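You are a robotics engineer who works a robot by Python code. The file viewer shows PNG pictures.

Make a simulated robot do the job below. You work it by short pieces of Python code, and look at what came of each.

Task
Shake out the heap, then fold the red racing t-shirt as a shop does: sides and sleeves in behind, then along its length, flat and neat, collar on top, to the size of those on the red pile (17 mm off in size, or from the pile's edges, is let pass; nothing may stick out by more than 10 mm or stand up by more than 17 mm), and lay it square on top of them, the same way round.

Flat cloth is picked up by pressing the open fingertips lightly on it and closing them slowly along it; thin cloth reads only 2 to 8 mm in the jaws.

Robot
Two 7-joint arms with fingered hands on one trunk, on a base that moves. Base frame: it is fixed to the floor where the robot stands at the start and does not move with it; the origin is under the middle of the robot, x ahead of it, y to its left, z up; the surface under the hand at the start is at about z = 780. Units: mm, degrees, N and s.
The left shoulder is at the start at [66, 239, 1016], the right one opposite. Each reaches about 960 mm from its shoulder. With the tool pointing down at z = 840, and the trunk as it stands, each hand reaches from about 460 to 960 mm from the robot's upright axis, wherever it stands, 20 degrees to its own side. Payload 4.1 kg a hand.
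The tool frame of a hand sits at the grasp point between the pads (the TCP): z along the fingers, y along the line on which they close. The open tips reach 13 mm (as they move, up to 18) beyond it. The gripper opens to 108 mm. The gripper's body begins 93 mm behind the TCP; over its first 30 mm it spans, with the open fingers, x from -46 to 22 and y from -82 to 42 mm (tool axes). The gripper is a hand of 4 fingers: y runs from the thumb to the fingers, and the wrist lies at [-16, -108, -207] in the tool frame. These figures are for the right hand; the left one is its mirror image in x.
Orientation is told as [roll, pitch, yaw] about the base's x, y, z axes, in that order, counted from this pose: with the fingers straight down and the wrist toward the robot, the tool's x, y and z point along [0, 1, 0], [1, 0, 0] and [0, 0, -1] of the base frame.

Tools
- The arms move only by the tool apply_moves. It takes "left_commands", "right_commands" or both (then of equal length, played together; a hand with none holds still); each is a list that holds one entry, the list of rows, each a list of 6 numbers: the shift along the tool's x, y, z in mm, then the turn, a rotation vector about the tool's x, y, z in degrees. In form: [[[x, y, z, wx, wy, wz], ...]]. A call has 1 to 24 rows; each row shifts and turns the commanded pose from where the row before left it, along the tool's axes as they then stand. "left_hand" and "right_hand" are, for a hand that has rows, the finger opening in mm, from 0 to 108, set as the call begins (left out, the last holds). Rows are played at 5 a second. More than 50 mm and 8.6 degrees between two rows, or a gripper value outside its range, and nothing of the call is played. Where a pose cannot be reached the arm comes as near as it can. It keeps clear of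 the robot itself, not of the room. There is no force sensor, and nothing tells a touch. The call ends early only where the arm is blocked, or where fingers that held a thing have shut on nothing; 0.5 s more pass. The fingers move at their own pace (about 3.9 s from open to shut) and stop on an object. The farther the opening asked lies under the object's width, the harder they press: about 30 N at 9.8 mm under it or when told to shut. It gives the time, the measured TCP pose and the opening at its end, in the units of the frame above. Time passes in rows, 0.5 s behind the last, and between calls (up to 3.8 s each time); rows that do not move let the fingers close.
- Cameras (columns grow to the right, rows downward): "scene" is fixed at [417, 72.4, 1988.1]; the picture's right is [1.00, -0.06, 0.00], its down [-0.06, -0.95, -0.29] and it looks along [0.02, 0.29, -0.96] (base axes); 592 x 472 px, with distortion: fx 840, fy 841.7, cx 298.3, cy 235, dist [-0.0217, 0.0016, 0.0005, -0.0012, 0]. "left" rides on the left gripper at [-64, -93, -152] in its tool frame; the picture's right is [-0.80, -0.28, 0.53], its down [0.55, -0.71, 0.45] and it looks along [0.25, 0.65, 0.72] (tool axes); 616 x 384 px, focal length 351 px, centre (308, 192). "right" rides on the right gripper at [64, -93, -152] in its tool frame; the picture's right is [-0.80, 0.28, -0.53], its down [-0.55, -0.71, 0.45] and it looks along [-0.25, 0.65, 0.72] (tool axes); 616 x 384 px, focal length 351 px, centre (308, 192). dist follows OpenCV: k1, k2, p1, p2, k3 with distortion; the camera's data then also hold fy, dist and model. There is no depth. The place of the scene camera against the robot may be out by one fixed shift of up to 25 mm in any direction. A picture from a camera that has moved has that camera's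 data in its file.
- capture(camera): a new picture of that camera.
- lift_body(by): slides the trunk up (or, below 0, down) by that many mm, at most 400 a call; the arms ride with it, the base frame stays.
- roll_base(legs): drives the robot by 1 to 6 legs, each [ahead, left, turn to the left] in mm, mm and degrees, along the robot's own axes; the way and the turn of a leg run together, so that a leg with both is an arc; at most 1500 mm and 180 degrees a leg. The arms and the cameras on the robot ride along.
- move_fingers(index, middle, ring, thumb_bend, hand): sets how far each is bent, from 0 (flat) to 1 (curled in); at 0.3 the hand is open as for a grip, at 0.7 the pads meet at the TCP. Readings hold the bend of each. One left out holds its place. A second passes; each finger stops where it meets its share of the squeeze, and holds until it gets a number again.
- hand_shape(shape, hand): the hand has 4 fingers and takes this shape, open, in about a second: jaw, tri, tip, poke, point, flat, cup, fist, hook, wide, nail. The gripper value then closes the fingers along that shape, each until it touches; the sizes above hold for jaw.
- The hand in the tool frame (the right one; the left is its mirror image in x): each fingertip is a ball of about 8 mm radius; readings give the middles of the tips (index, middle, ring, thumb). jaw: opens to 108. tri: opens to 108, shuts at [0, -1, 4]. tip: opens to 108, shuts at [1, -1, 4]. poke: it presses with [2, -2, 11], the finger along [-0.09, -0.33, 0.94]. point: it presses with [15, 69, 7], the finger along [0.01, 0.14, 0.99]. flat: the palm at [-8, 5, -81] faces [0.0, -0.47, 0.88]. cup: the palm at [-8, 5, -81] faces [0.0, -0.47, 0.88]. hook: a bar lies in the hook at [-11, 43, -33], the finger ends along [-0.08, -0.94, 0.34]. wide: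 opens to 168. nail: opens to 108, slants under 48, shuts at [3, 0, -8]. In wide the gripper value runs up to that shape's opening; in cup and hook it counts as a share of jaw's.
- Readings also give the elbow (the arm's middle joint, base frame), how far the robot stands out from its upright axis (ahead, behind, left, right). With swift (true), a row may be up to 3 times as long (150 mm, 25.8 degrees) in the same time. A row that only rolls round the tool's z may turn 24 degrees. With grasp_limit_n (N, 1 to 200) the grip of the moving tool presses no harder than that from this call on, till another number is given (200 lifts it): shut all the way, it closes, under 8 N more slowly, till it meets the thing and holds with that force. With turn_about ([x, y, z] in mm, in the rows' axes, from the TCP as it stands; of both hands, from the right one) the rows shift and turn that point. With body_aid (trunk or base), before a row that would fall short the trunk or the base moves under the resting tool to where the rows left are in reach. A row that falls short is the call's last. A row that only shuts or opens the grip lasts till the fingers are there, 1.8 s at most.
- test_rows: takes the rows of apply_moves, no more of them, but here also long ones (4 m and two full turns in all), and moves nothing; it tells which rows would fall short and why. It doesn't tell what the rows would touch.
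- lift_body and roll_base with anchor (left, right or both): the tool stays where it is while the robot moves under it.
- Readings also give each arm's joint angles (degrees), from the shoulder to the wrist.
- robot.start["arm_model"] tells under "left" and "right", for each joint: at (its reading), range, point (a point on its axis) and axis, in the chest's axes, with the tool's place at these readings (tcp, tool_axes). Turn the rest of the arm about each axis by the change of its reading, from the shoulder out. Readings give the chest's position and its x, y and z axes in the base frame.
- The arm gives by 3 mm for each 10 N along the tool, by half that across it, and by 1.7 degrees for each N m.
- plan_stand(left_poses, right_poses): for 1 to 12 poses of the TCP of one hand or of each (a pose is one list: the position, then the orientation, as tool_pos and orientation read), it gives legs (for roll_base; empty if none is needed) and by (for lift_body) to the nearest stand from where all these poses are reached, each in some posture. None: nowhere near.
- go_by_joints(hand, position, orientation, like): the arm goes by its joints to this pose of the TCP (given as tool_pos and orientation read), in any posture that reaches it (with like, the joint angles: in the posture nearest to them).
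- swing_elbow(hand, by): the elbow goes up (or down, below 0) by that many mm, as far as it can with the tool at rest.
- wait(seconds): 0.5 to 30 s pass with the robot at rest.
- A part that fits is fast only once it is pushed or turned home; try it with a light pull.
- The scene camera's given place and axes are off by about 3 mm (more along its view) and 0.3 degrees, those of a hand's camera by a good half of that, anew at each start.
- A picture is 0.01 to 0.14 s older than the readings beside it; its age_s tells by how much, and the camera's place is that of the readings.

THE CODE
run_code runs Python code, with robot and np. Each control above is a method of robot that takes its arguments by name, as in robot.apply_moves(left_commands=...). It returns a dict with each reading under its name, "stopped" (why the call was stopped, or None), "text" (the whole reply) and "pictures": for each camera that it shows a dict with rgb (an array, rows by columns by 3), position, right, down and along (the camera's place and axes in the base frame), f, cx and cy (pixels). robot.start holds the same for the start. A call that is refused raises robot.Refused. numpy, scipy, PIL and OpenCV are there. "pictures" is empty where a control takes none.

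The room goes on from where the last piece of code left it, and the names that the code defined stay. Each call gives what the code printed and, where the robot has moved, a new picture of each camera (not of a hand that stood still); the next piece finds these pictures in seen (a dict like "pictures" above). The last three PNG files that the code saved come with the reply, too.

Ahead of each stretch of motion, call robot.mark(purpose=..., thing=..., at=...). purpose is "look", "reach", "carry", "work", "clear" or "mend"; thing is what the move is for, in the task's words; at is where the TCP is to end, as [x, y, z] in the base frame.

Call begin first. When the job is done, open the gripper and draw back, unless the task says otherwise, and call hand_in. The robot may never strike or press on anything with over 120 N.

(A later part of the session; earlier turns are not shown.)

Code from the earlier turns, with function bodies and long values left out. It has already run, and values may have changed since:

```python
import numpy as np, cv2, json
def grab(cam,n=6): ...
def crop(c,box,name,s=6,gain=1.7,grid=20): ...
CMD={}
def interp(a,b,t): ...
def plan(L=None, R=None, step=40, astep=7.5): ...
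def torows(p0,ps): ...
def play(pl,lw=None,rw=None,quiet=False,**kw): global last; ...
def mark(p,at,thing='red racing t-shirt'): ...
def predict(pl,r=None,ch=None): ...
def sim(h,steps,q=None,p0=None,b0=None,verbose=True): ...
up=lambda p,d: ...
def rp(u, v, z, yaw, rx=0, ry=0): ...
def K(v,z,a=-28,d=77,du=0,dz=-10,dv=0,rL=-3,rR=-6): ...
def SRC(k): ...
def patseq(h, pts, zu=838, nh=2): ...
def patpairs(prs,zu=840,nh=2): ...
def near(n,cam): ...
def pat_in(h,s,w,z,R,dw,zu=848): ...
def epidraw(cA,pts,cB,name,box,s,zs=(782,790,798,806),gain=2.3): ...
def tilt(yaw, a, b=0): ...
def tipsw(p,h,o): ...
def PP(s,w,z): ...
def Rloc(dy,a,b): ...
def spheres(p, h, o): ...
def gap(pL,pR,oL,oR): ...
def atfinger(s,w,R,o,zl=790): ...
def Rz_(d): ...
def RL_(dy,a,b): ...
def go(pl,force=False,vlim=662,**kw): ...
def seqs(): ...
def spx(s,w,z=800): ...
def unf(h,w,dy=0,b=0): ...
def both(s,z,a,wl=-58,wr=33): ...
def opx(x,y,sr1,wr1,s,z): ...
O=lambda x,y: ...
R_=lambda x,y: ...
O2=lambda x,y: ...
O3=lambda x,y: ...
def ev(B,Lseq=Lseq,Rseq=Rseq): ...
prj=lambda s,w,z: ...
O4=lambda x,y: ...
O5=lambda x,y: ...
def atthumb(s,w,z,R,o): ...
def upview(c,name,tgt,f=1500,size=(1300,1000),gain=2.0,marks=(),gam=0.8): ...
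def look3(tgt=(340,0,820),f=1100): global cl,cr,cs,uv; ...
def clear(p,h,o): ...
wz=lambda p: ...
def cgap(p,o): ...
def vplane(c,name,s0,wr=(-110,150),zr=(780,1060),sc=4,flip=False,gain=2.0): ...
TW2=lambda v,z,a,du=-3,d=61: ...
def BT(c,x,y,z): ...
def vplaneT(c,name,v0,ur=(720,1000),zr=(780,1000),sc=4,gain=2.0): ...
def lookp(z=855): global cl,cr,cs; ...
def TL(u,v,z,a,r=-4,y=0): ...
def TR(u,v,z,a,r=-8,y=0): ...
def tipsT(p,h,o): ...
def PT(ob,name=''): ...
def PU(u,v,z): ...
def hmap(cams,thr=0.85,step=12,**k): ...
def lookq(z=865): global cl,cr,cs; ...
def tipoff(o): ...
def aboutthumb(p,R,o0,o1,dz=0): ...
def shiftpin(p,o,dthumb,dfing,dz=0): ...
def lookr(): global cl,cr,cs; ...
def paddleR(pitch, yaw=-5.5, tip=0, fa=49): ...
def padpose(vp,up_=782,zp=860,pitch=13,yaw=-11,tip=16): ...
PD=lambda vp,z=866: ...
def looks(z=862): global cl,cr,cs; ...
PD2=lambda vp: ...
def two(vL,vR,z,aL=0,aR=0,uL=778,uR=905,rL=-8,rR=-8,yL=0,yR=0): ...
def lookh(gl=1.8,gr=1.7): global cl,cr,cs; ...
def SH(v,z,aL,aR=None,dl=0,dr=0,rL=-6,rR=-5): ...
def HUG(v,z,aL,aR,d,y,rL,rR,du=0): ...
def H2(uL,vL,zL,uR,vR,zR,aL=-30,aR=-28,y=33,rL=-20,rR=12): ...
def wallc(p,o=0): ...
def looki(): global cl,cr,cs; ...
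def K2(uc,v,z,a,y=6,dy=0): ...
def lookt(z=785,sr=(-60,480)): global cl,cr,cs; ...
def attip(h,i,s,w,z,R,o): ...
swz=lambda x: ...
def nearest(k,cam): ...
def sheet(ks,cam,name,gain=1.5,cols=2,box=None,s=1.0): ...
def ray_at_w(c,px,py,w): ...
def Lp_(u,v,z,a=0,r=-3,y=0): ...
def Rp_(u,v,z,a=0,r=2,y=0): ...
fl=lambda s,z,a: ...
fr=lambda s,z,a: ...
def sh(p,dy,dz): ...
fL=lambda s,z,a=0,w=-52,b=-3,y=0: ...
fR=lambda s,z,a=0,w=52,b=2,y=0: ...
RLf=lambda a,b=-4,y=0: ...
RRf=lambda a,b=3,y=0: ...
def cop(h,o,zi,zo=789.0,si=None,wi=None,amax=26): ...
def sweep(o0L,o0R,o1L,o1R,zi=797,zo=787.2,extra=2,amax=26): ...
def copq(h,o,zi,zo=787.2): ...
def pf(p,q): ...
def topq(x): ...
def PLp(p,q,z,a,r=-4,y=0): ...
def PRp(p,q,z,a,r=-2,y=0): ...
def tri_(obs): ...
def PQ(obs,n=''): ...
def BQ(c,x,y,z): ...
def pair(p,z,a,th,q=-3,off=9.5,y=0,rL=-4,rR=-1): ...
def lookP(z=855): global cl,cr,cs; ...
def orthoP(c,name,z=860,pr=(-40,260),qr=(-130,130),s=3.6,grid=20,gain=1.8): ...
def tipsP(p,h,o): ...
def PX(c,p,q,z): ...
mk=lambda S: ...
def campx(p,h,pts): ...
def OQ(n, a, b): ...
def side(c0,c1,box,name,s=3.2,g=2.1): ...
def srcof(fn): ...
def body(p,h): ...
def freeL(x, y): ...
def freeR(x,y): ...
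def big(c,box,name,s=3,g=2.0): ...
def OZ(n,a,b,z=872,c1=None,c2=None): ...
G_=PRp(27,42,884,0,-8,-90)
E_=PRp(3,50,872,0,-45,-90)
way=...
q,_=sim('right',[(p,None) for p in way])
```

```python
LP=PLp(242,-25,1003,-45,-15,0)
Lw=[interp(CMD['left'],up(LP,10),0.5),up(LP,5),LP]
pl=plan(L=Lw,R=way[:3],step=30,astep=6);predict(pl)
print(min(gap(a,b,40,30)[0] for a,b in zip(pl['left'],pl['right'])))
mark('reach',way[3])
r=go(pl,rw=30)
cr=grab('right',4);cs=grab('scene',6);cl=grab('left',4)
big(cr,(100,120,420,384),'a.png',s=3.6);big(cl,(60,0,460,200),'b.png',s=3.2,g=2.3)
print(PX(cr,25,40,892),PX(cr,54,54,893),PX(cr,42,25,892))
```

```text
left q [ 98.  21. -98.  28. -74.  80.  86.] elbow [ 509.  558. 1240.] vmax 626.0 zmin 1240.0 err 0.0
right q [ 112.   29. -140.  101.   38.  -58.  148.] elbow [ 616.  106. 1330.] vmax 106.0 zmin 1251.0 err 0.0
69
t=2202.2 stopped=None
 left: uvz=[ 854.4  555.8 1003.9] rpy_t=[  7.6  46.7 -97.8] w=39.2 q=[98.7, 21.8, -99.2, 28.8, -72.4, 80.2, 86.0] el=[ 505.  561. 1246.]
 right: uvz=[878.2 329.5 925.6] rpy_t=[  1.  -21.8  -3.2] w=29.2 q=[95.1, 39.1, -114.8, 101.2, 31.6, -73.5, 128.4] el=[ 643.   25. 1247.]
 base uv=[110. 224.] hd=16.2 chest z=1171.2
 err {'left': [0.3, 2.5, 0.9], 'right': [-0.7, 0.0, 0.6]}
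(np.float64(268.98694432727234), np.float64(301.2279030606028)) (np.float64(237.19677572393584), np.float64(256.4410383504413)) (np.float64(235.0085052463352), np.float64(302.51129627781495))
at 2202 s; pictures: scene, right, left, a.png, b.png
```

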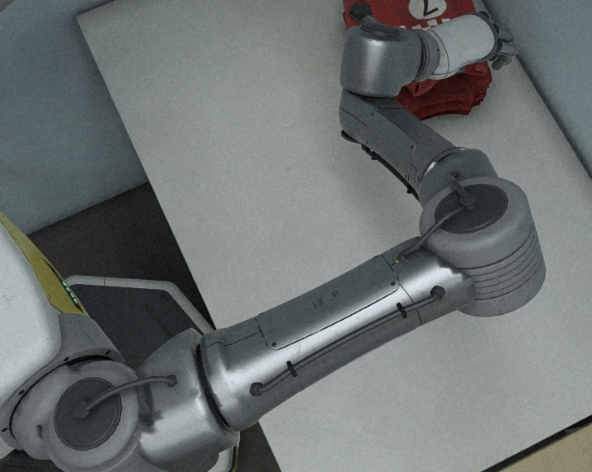

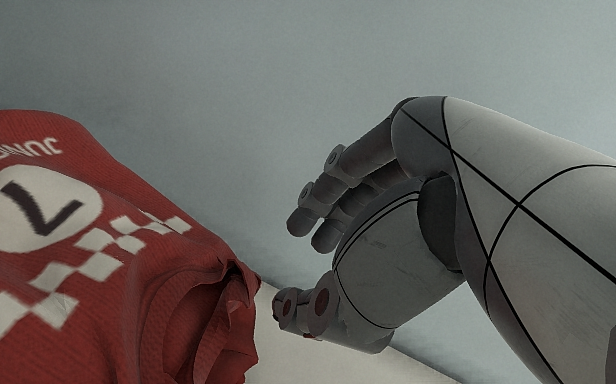

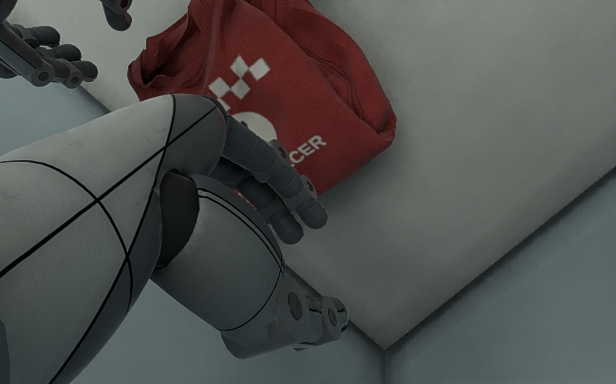

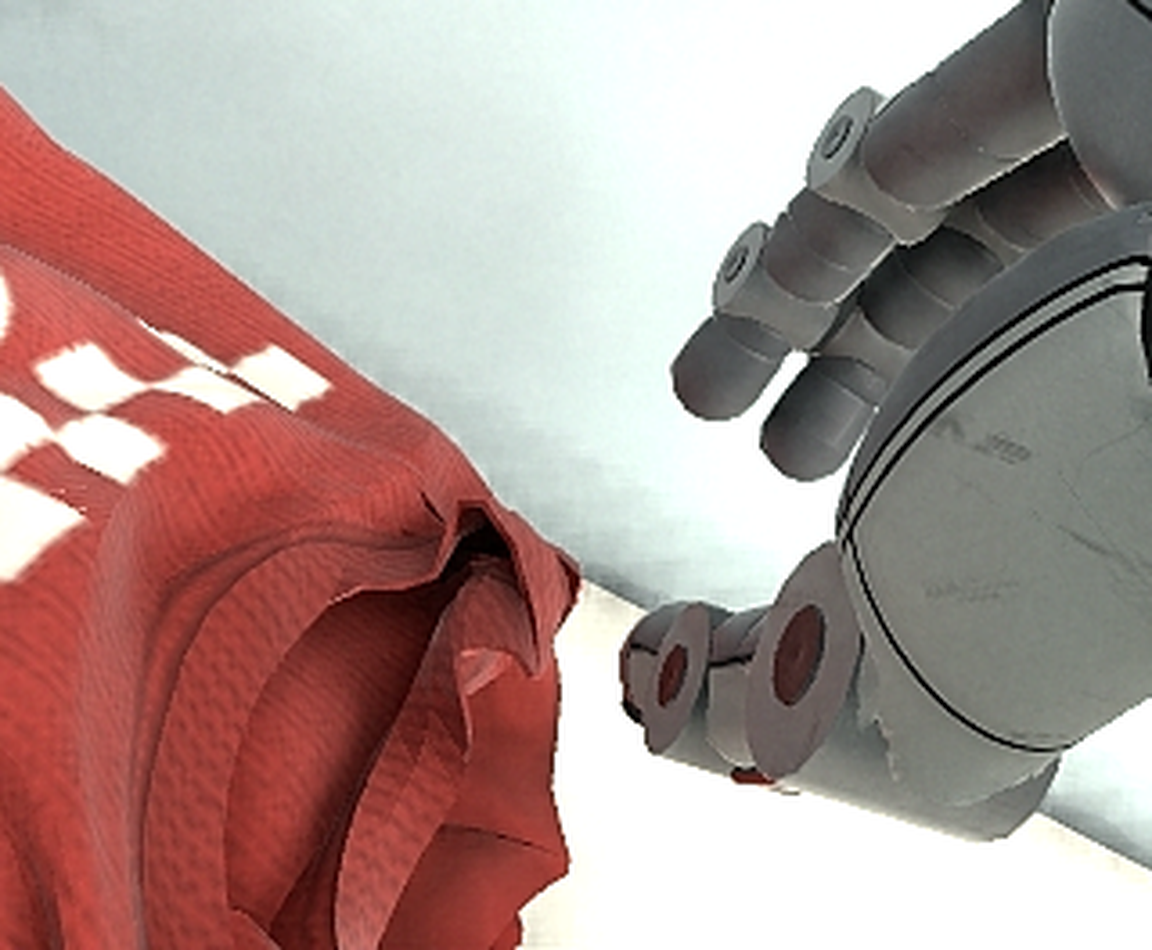

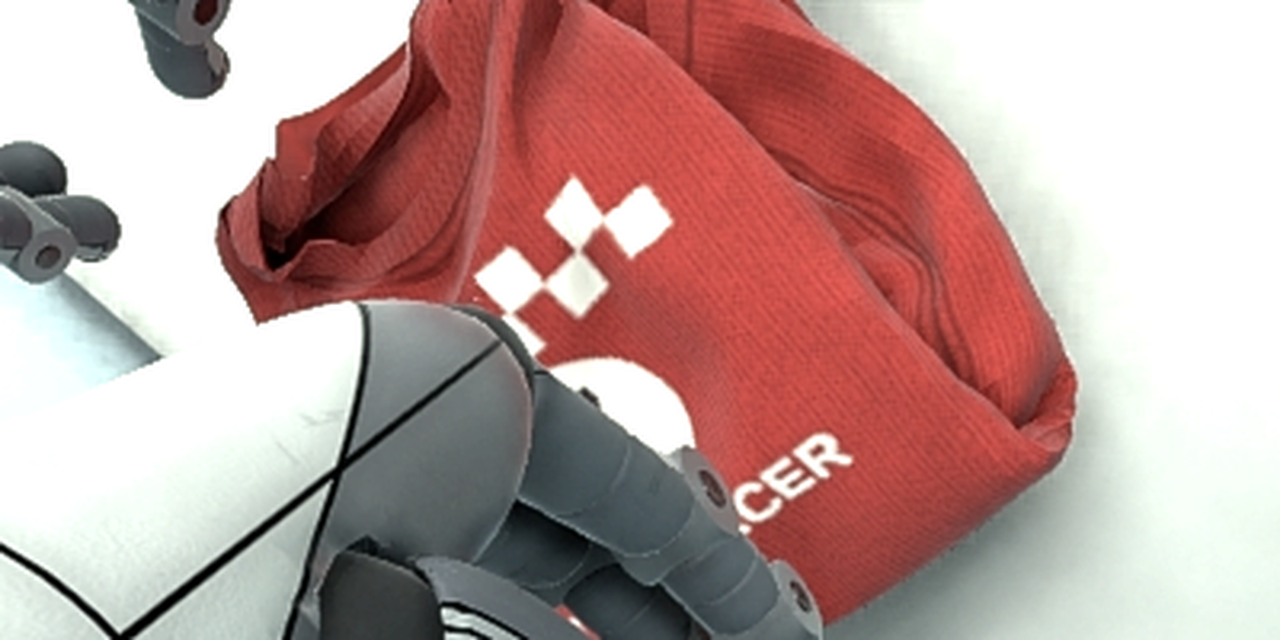

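```python
PQ([(cr,250,307),(cl,144,50)],'tip');PQ([(cr,230,328),(cl,147.5,38)],'kinkA');PQ([(cr,234,260),(cl,146,87)],'kinkB');PQ([(cr,261,279),(cl,128.5,69)],'shoulder')
print([[round(v) for v in PX(cl,*x)] for x in [(25,40,892),(42,25,892),(54,54,893),(24,72,867)]])
crop(cl,(110,20,200,110),'a.png',s=11,gain=2.6,grid=10);crop(cr,(190,240,290,350),'b.png',s=9,gain=2.4,grid=10)
```

```text
tip [32.2, 38.2, 879.9] [[-3.2, 0.9], [-2.3, -0.6]]
kinkA [33.3, 23.7, 880.4] [[6.5, -2.8], [4.6, 0.7]]
kinkB [55.3, 59.1, 882.2] [[-4.3, 1.0], [-3.2, -0.7]]
shoulder [33.7, 61.1, 881.6] [[-2.7, 0.6], [-2.1, -0.6]]
[[125, 42], [149, 46], [137, 81], [124, 69]]
at 2202 s; pictures: a.png, b.png
```

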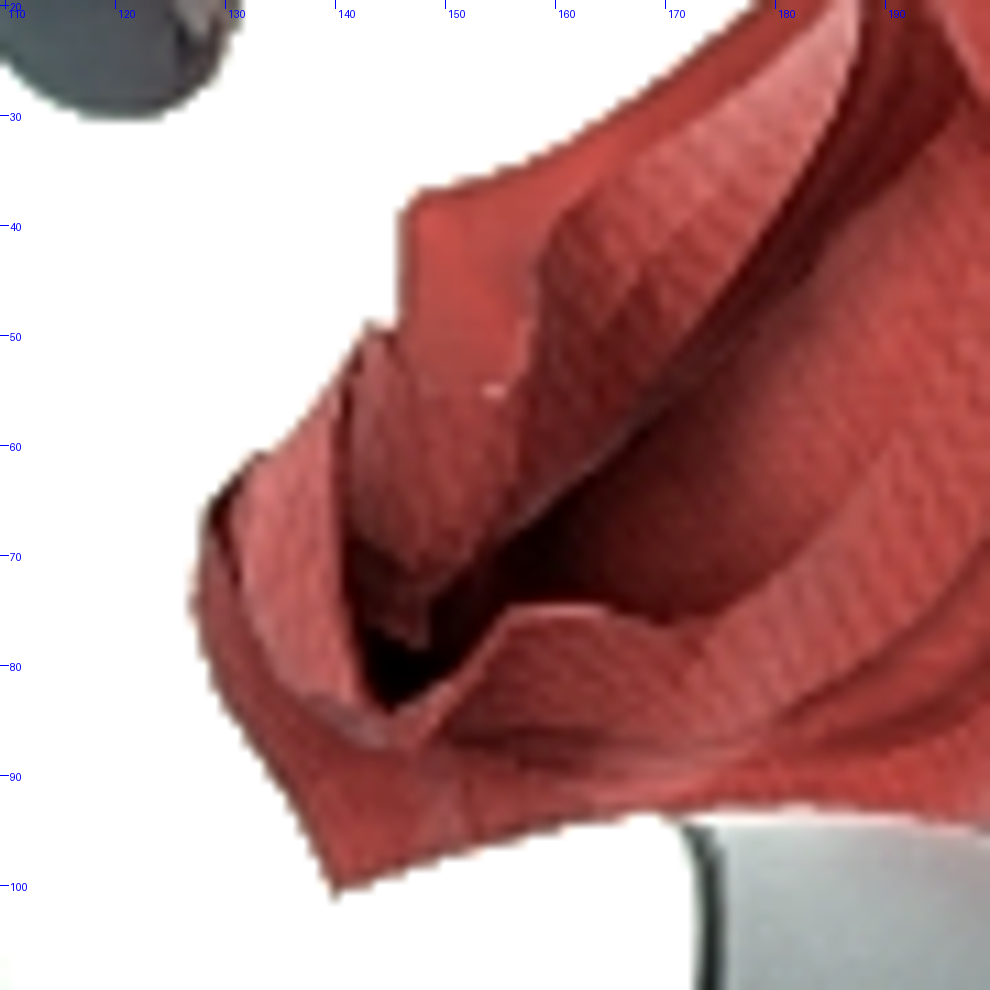

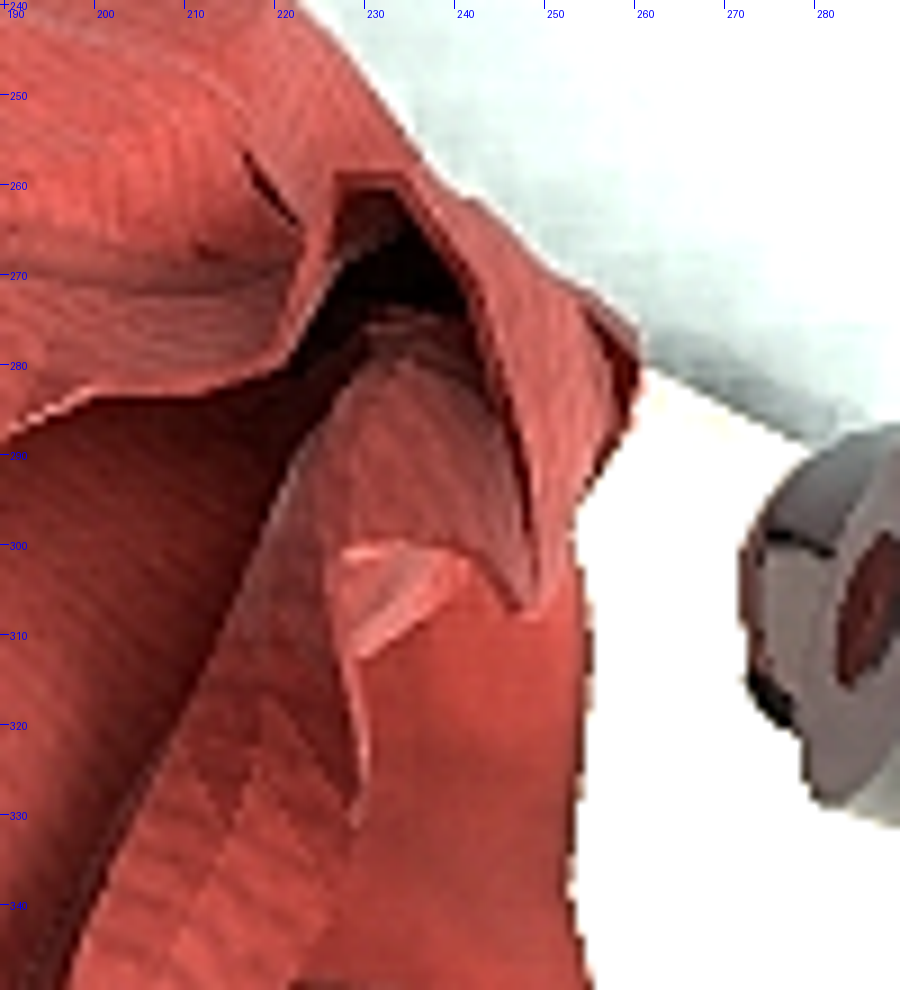

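```python
from scipy import ndimage as ndi
def blobs(c,thr=None,box=None,amin=12):
    im=c['rgb'].astype(float);g=im[...,1];rr=im[...,0]
    m=(g>0.72*rr)&(g>(thr or 55))
    m=ndi.binary_erosion(m,iterations=1)
    lab,n=ndi.label(m);out=[]
    for i in range(1,n+1):
        yy,xx=np.nonzero(lab==i)
        if amin<len(yy)<2500 and (box is None or (box[0]<xx.mean()<box[2] and box[1]<yy.mean()<box[3])): out.append((round(xx.mean(),1),round(yy.mean(),1),len(yy)))
    return out
print(blobs(cl,box=(190,40,300,130)));print(blobs(cr,box=(0,200,200,350)))
crop(cr,(0,130,220,350),'a.png',s=4.5,gain=1.8,grid=10);crop(cl,(180,30,330,180),'b.png',s=6,gain=2.2,grid=10)
for n,x in dict(sq1=(114.7,-35.2,886.4),sq2=(102.2,-23.7,888.6),sq4=(101.9,0.2,892.1),sq5=(112.9,12,890.7),sq6=(101.3,24.1,887.9),sq7=(110.9,34.4,887.2),sq10=(91.8,66.9,879.3),c7=(133.8,7.6,878.7),e7=(135,27.7,888)).items(): print(n,np.round(PX(cl,*x),1),np.round(PX(cr,*x),1))
```

```text
[(np.float64(238.4), np.float64(79.2), 916), (np.float64(257.9), np.float64(125.5), 644)]
[(np.float64(156.4), np.float64(225.3), 190), (np.float64(177.6), np.float64(224.4), 220)]
sq1 [256.4  68. ] [ -2.4 312.4]
sq2 [235.7  64.9] [ 56.9 306.2]
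sq4 [213.8  84.1] [104.1 264.4]
sq5 [213.6 104.1] [100.5 237.7]
sq6 [197.3 102.3] [135.2 242.1]
sq7 [197.  118.7] [131.4 222. ]
sq10 [165.5 123.9] [184.9 223.1]
c7 [238.7 119.7] [ 46.7 232.6]
e7 [219.2 136.2] [ 83.2 199.1]
at 2202 s; pictures: a.png, b.png
```

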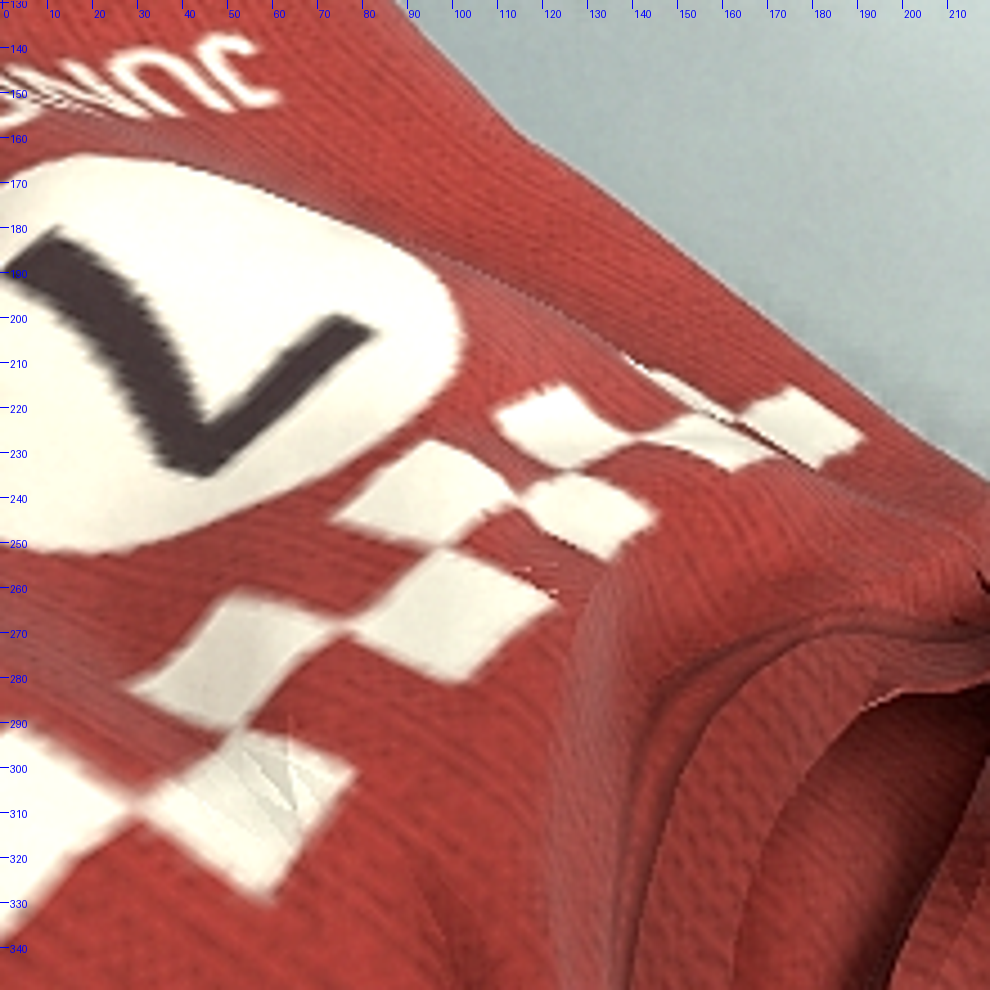

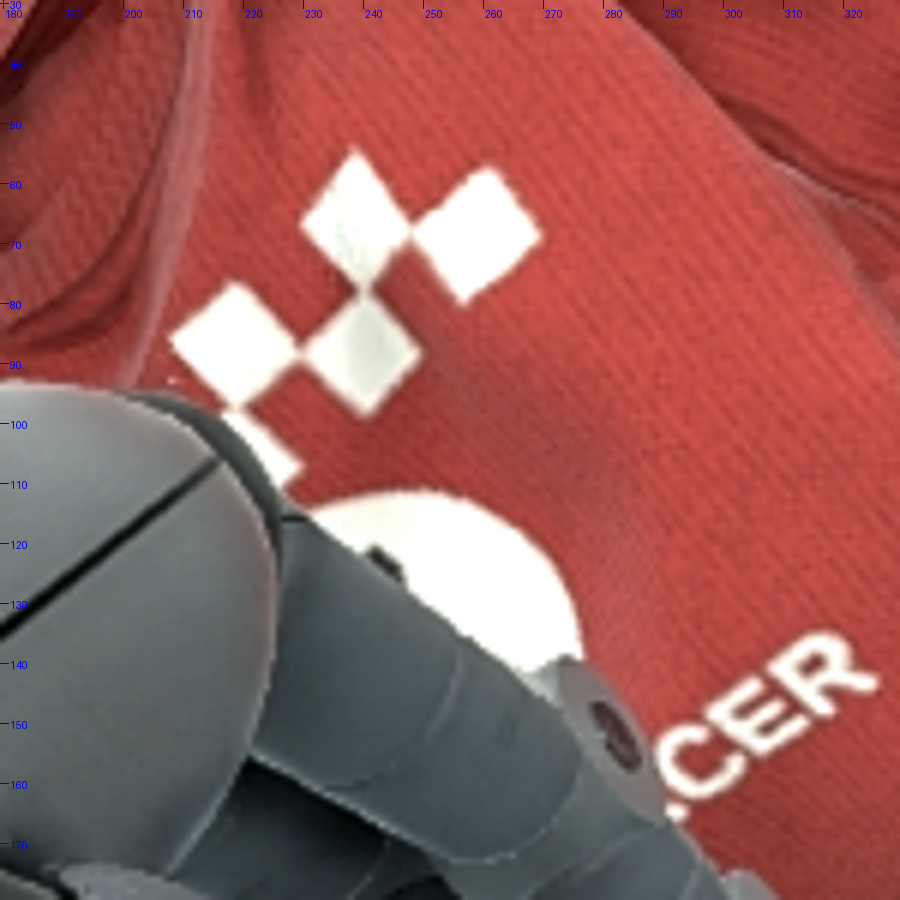

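```python
G_=PRp(29,46,880,0,-28,-82)
print(tipsP(G_,'right',30),tipsP(G_,'right',0))
pl=plan(R=[PRp(25,42,900,0,-26,-82),G_],step=[12,7],astep=3);predict(pl)
mark('reach',G_)
cr0=cr;cl0=cl
r=go(pl)
cr=grab('right',4);cl=grab('left',4)
crop(cr,(180,170,380,370),'a.png',s=5,gain=2.3,grid=10);crop(cl,(90,0,230,120),'b.png',s=7,gain=2.6,grid=10)
```

```text
[[41, 66, 887], [22, 69, 887], [4, 70, 890], [25, 27, 867]] [[39, 54, 880], [20, 56, 880], [2, 57, 883], [29, 39, 873]]
right q [  90.   35. -118.   96.   22.  -76.  135.] elbow [ 650.   40. 1200.] vmax 40.0 zmin 1200.0 err 0.0
t=2204.5 stopped=None
 left: uvz=[ 854.4  555.7 1004. ] rpy_t=[  7.6  46.7 -97.8] w=39.2 q=[98.6, 21.7, -99.2, 28.8, -72.4, 80.1, 86.1] el=[ 505.  561. 1246.]
 right: uvz=[883.3 330.2 880.6] rpy_t=[  1.4 -27.8  -3.4] w=29.2 q=[89.5, 35.3, -117.5, 97.0, 21.8, -76.8, 134.4] el=[ 646.   38. 1203.]
 base uv=[110. 224.] hd=16.2 chest z=1172.0
 err {'right': [0.1, -0.4, 0.6]}
at 2205 s; pictures: scene, right, a.png, b.png
```

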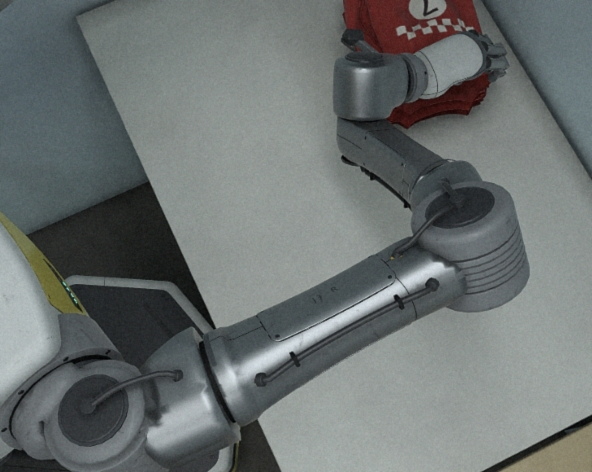

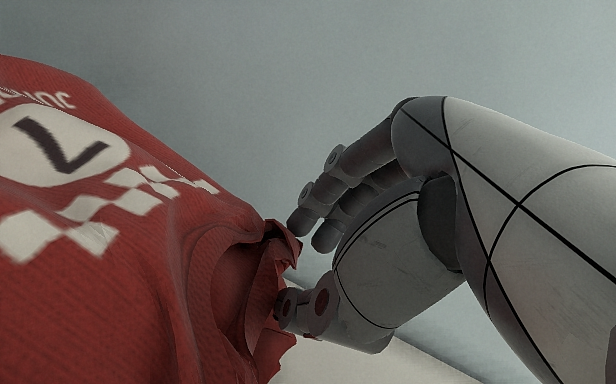

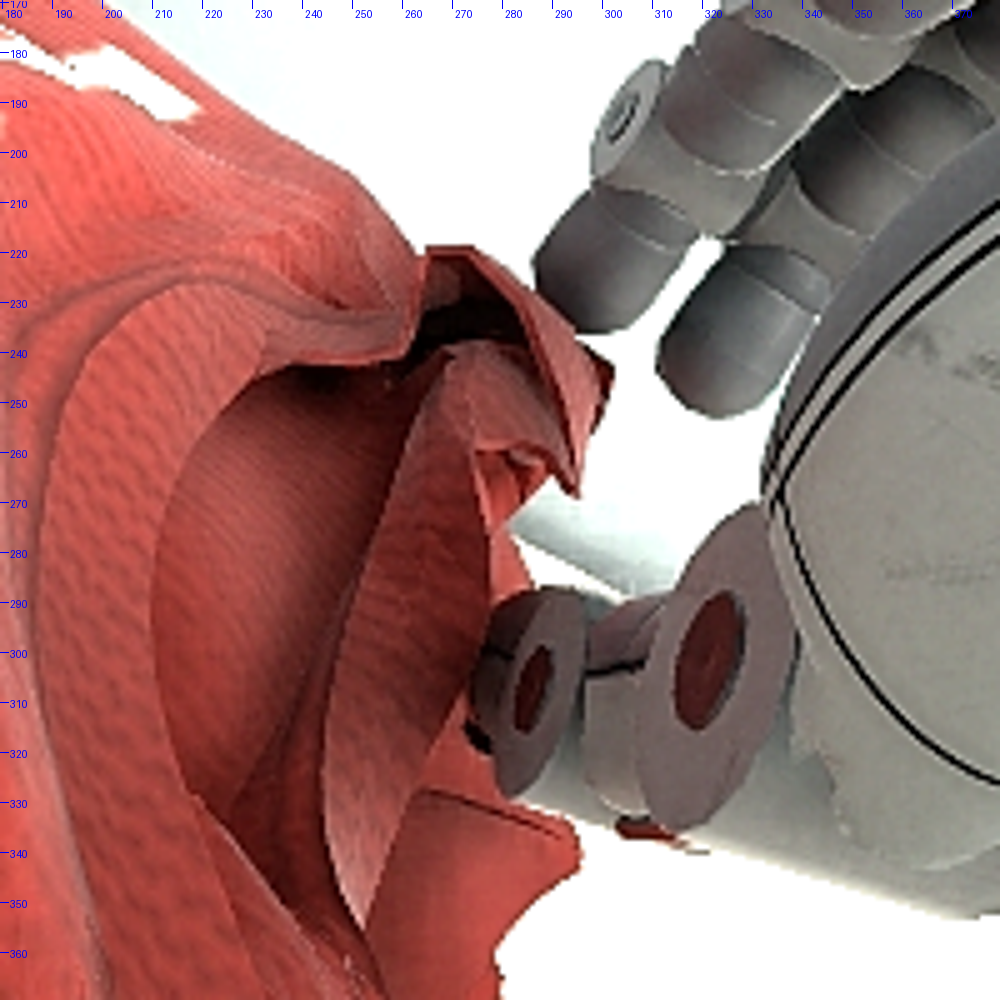

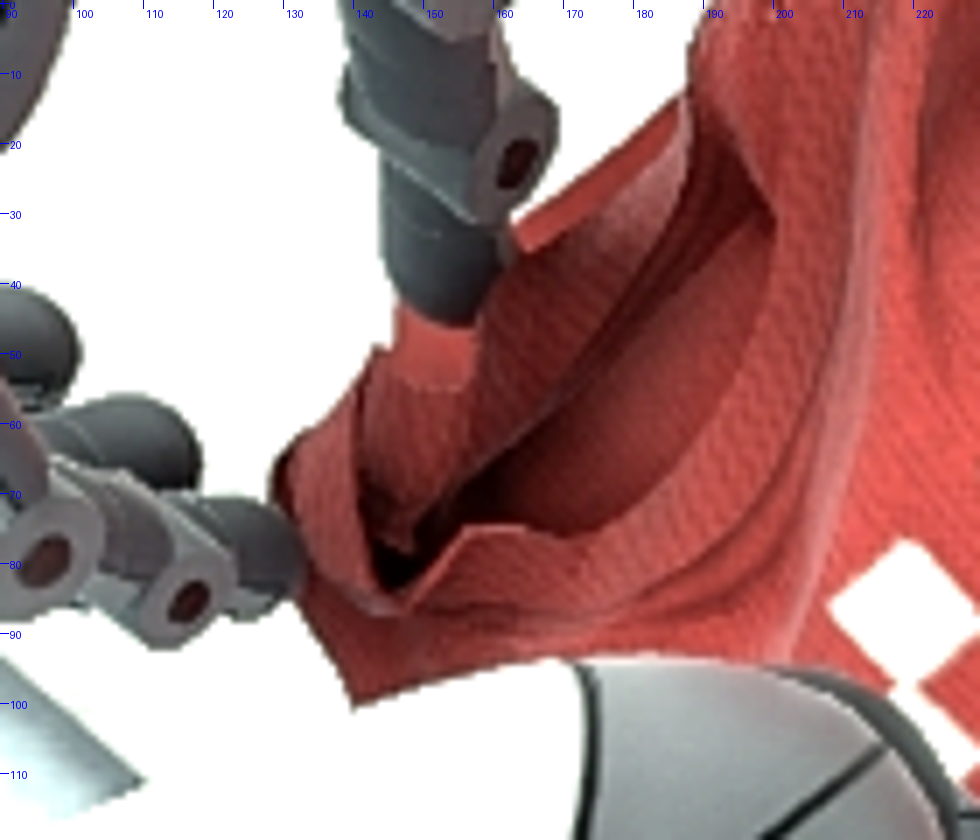

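```python
X=PQ([(cr0,248.5,307.5),(cr,294.5,268),(cl,143.5,49.5)],'tip');X2=PQ([(cr0,248.5,307.5),(cr,294.5,268)],'tip2')
K=PQ([(cr0,233.5,259.5),(cr,273,219.5)],'kinkB');S=PQ([(cr0,261,279),(cr,302,245)],'sh')
for x in (X,X2,K,S): print((CMD['right'][1].T@(x-CMD['right'][0])).round(1))
```

```text
tip [32.1, 37.4, 880.7] [[-1.4, 0.7], [-1.5, -0.3], [-1.9, -0.8]]
tip2 [31.3, 39.0, 880.1] [[0.2, 0.1], [-0.3, -0.2]]
kinkB [53.8, 58.2, 885.8] [[0.5, 0.4], [-0.6, -0.4]]
sh [31.2, 64.7, 880.0] [[0.8, 0.7], [-1.0, -0.8]]
[ 4.4 -6.8 -4.3]
[ 3.3 -5.8 -3.1]
[22.9 16.3  2.7]
[-0.5 16.6  8.8]
at 2205 s; pictures: none, as the robot has not moved
```

```python
c=CMD['right'];G2=(c[0]+c[1]@np.array([3,0,5.]),c[1])
mark('reach',G2)
r=go(plan(R=[G2],step=3),quiet=True)
r=play({'right':[G2]*3},rw=0,grasp_limit_n=12)
print(r['right_fingertips'],r['right_gripper_width'])
cr=grab('right',4);cl=grab('left',4)
crop(cr,(180,170,380,370),'a.png',s=5,gain=2.3,grid=10);crop(cl,(90,0,230,120),'b.png',s=7,gain=2.6,grid=10)
```

```text
t=2208.8 stopped=None
 left: uvz=[ 854.5  555.8 1003.9] rpy_t=[  7.6  46.7 -97.8] w=39.2 q=[98.6, 21.7, -99.2, 28.8, -72.4, 80.1, 86.1] el=[ 505.  561. 1246.]
 right: uvz=[885.  333.8 876.4] rpy_t=[  1.4 -27.9  -3.4] w=0.0 q=[89.0, 34.6, -117.3, 95.9, 21.8, -76.5, 134.3] el=[ 646.   41. 1199.]
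 base uv=[110. 224.] hd=16.2 chest z=1172.0
 err {'right': [-0.7, 0.1, 0.7]}
[[8.3, 5.3, 5.5], [-9.6, -1.8, 3.7], [-26.7, 1.7, 0.2], [1.0, -7.3, 5.1]] 0.0
at 2209 s; pictures: scene, right, a.png, b.png
```

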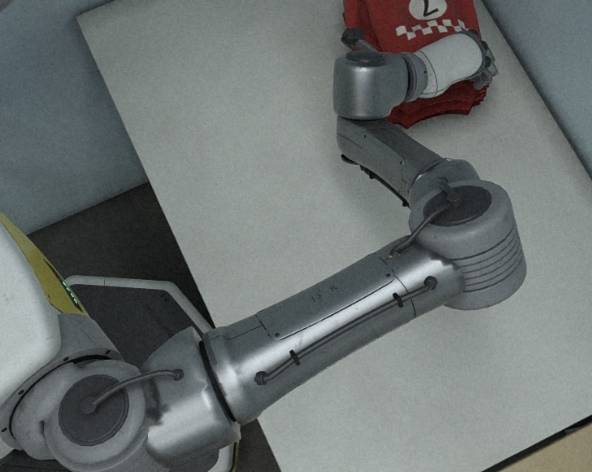

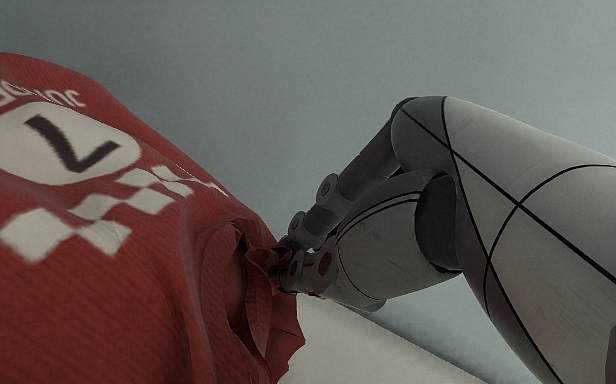

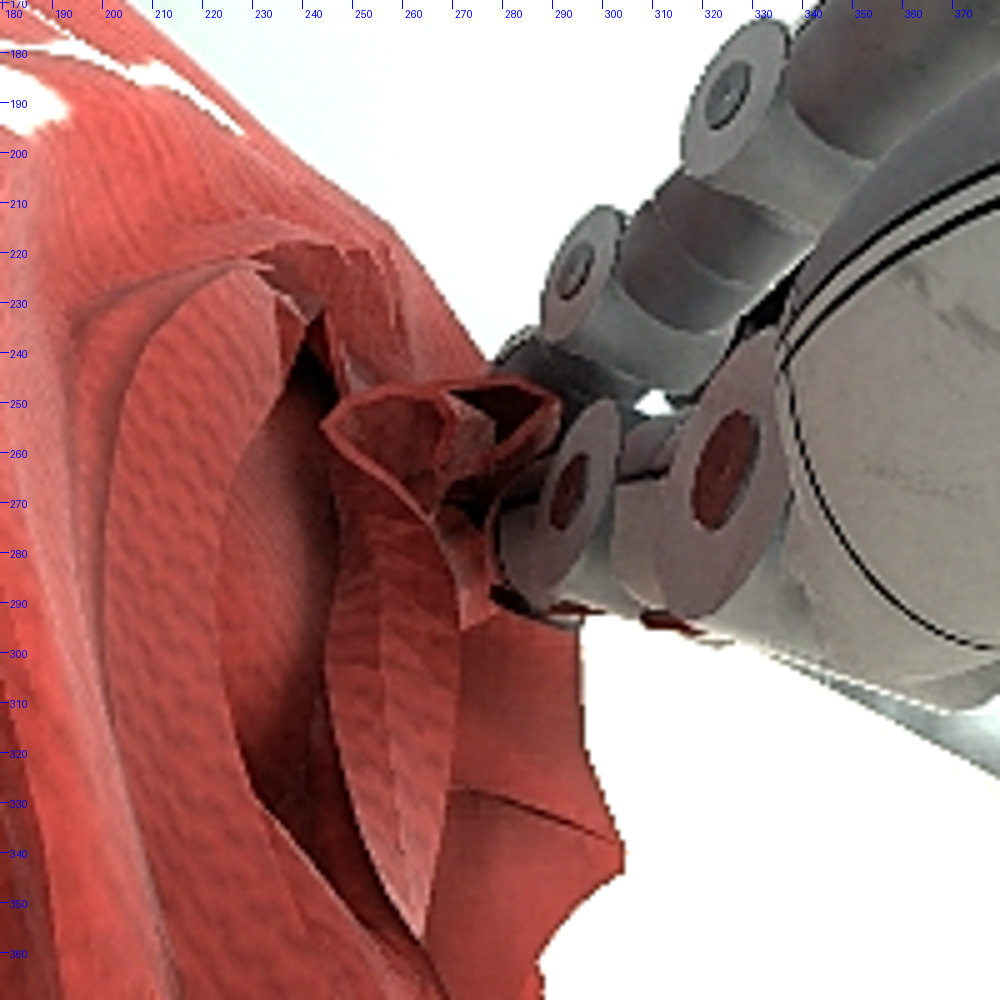

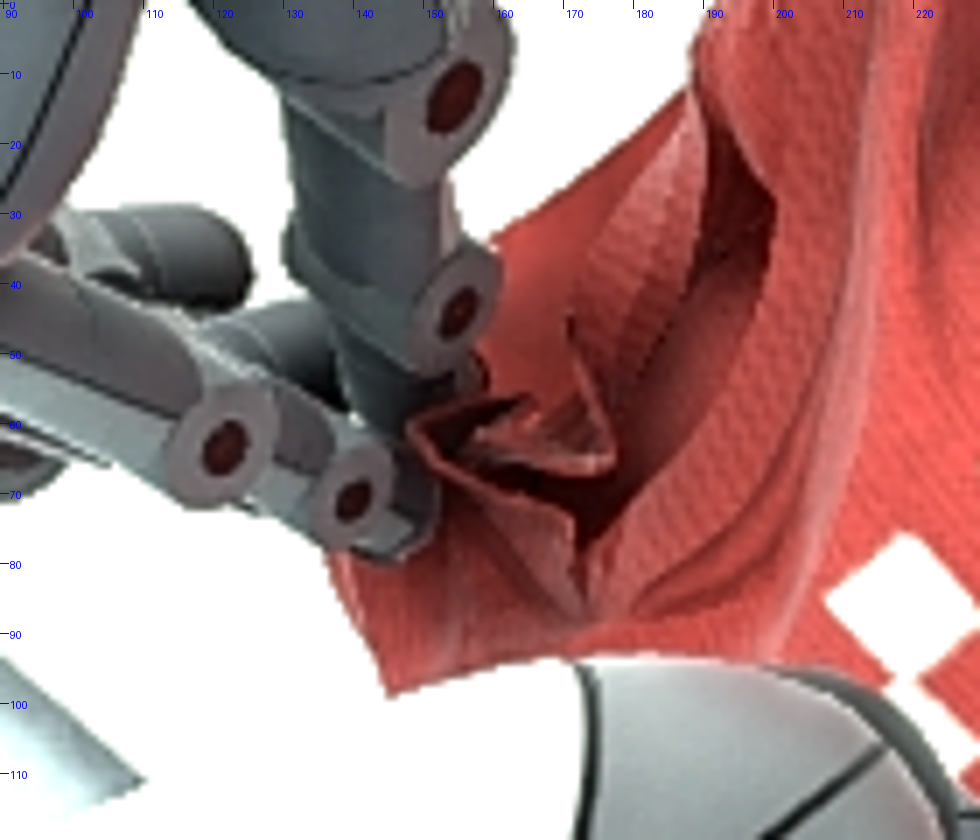

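```python
print(topq(CMD['right'][0]))
H_=PRp(18,49,878,0,-30,-82)
mark('work',H_)
cr0=cr;cl0=cl
r=go(plan(R=[H_],step=4,astep=3))
print(r['right_fingertips'],r['right_gripper_width'])
cr=grab('right',4);cl=grab('left',4)
side(cr0,cr,(170,180,350,370),'a.png',s=4,g=2.3);side(cl0,cl,(90,0,230,120),'b.png',s=5,g=2.6)
```

```text
[32.4, 47.9, 875.7]
t=2210.8 stopped=None
 left: uvz=[ 854.6  555.9 1003.9] rpy_t=[  7.6  46.7 -97.8] w=39.2 q=[98.6, 21.7, -99.2, 28.8, -72.4, 80.1, 86.1] el=[ 505.  561. 1246.]
 right: uvz=[883.1 319.1 878.7] rpy_t=[  1.8 -29.7  -3.5] w=0.0 q=[88.3, 36.5, -117.8, 98.1, 18.6, -78.3, 135.7] el=[ 647.   27. 1198.]
 base uv=[110. 224.] hd=16.2 chest z=1172.0
 err {'right': [-0.9, -0.2, 0.7]}
[[8.3, 5.3, 5.5], [-9.6, -1.8, 3.7], [-26.7, 1.7, 0.2], [1.0, -7.3, 5.1]] 0.0
at 2211 s; pictures: scene, right, a.png, b.png
```

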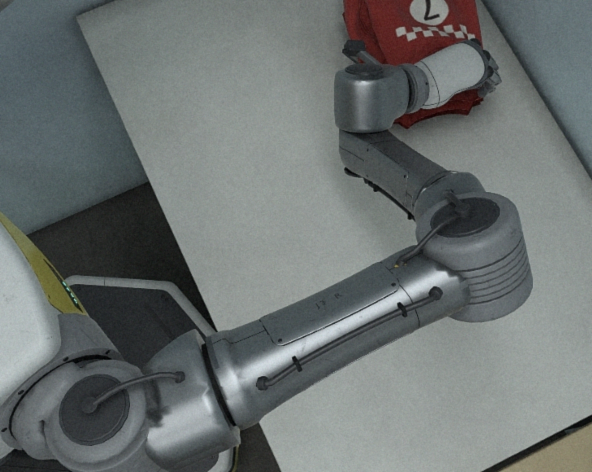

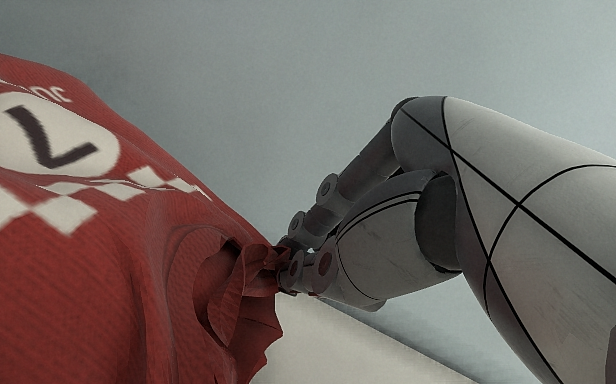

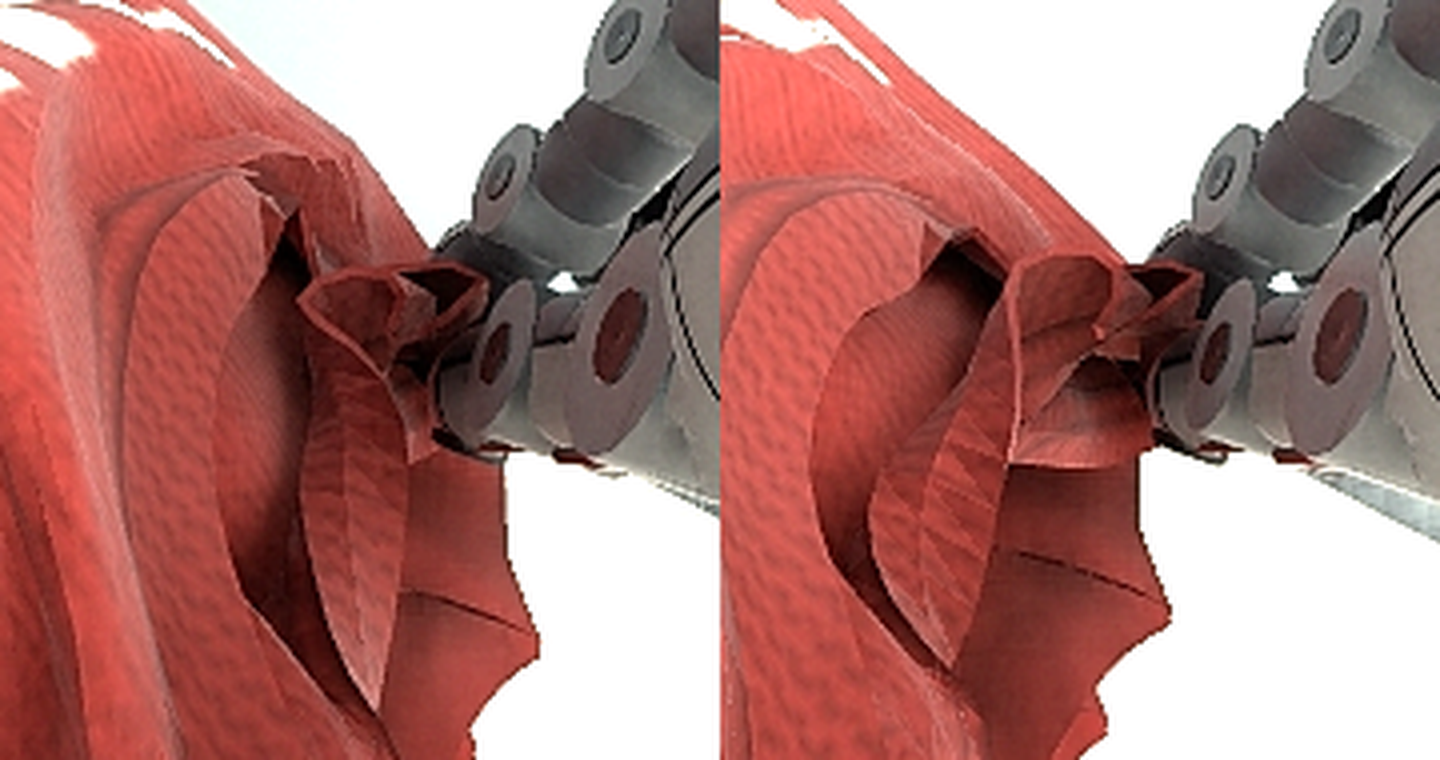

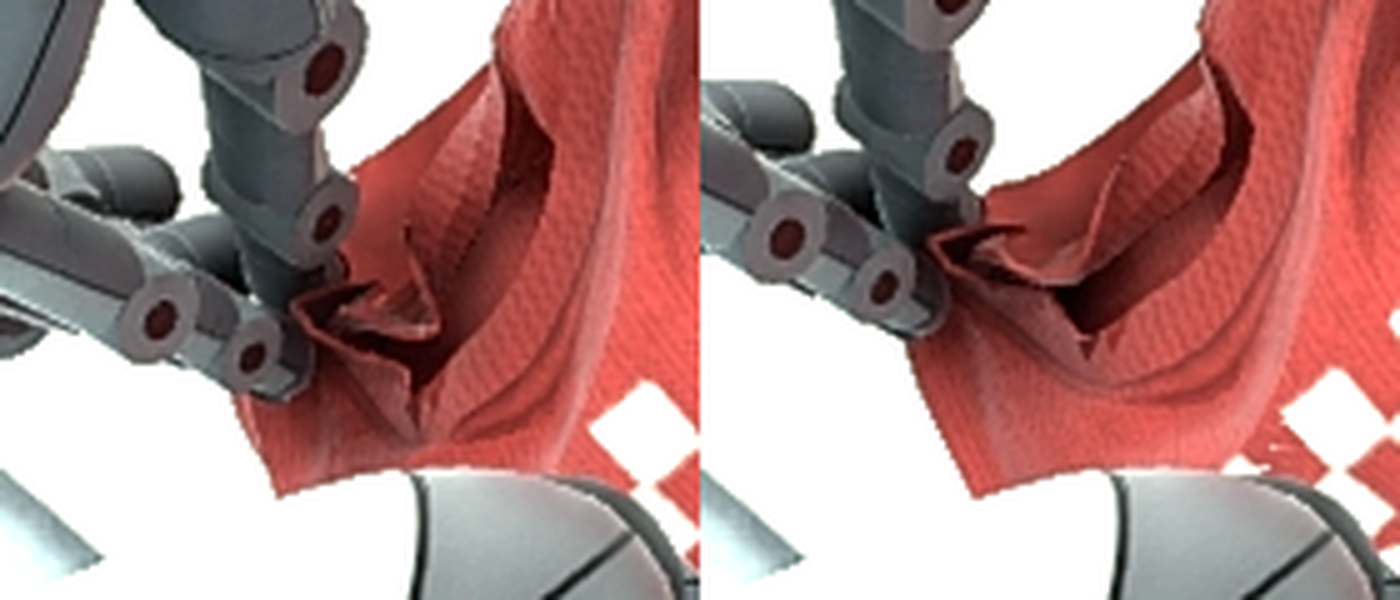

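```python
H_=PRp(8,57,866,0,-46,-82)
print(tipsP(H_,'right',0),body(H_,'right'))
pl=plan(R=[PRp(12,55,876,0,-38,-82),H_],step=4,astep=3);predict(pl)
mark('work',H_)
cr0=cr;cl0=cl
r=go(pl)
print(r['right_fingertips'],r['right_gripper_width'])
cr=grab('right',4);cl=grab('left',4);cs=grab('scene',6)
side(cr0,cr,(170,160,350,370),'a.png',s=4,g=2.3);side(cl0,cl,(90,0,290,130),'b.png',s=3.8,g=2.6);orthoP(cs,'c.png',z=880)
```

```text
[[18, 64, 869], [-1, 67, 869], [-19, 67, 871], [9, 53, 858]] {'wrist': [-45, -161, 932], 'cam': [43, -124, 907], 'palm': [-11, 4, 926]}
right q [  83.   32. -123.   92.    4.  -89.  144.] elbow [ 649.   41. 1151.] vmax 41.0 zmin 1151.0 err 0.0
t=2212.7 stopped=None
 left: uvz=[ 854.4  556.  1003.8] rpy_t=[  7.6  46.7 -97.8] w=39.2 q=[98.6, 21.7, -99.2, 28.7, -72.4, 80.2, 86.0] el=[ 505.  561. 1246.]
 right: uvz=[888.9 308.2 866.3] rpy_t=[  3.2 -45.8  -4.3] w=0.0 q=[81.7, 33.3, -120.7, 93.0, 2.5, -89.8, 141.9] el=[ 645.   32. 1146.]
 base uv=[110. 224.] hd=16.2 chest z=1171.6
 err {'right': [-1.1, 0.2, 0.3]}
[[8.3, 5.3, 5.5], [-9.6, -1.8, 3.7], [-26.7, 1.7, 0.2], [1.0, -7.3, 5.1]] 0.0
at 2221 s; pictures: scene, right, a.png, b.png, c.png
```

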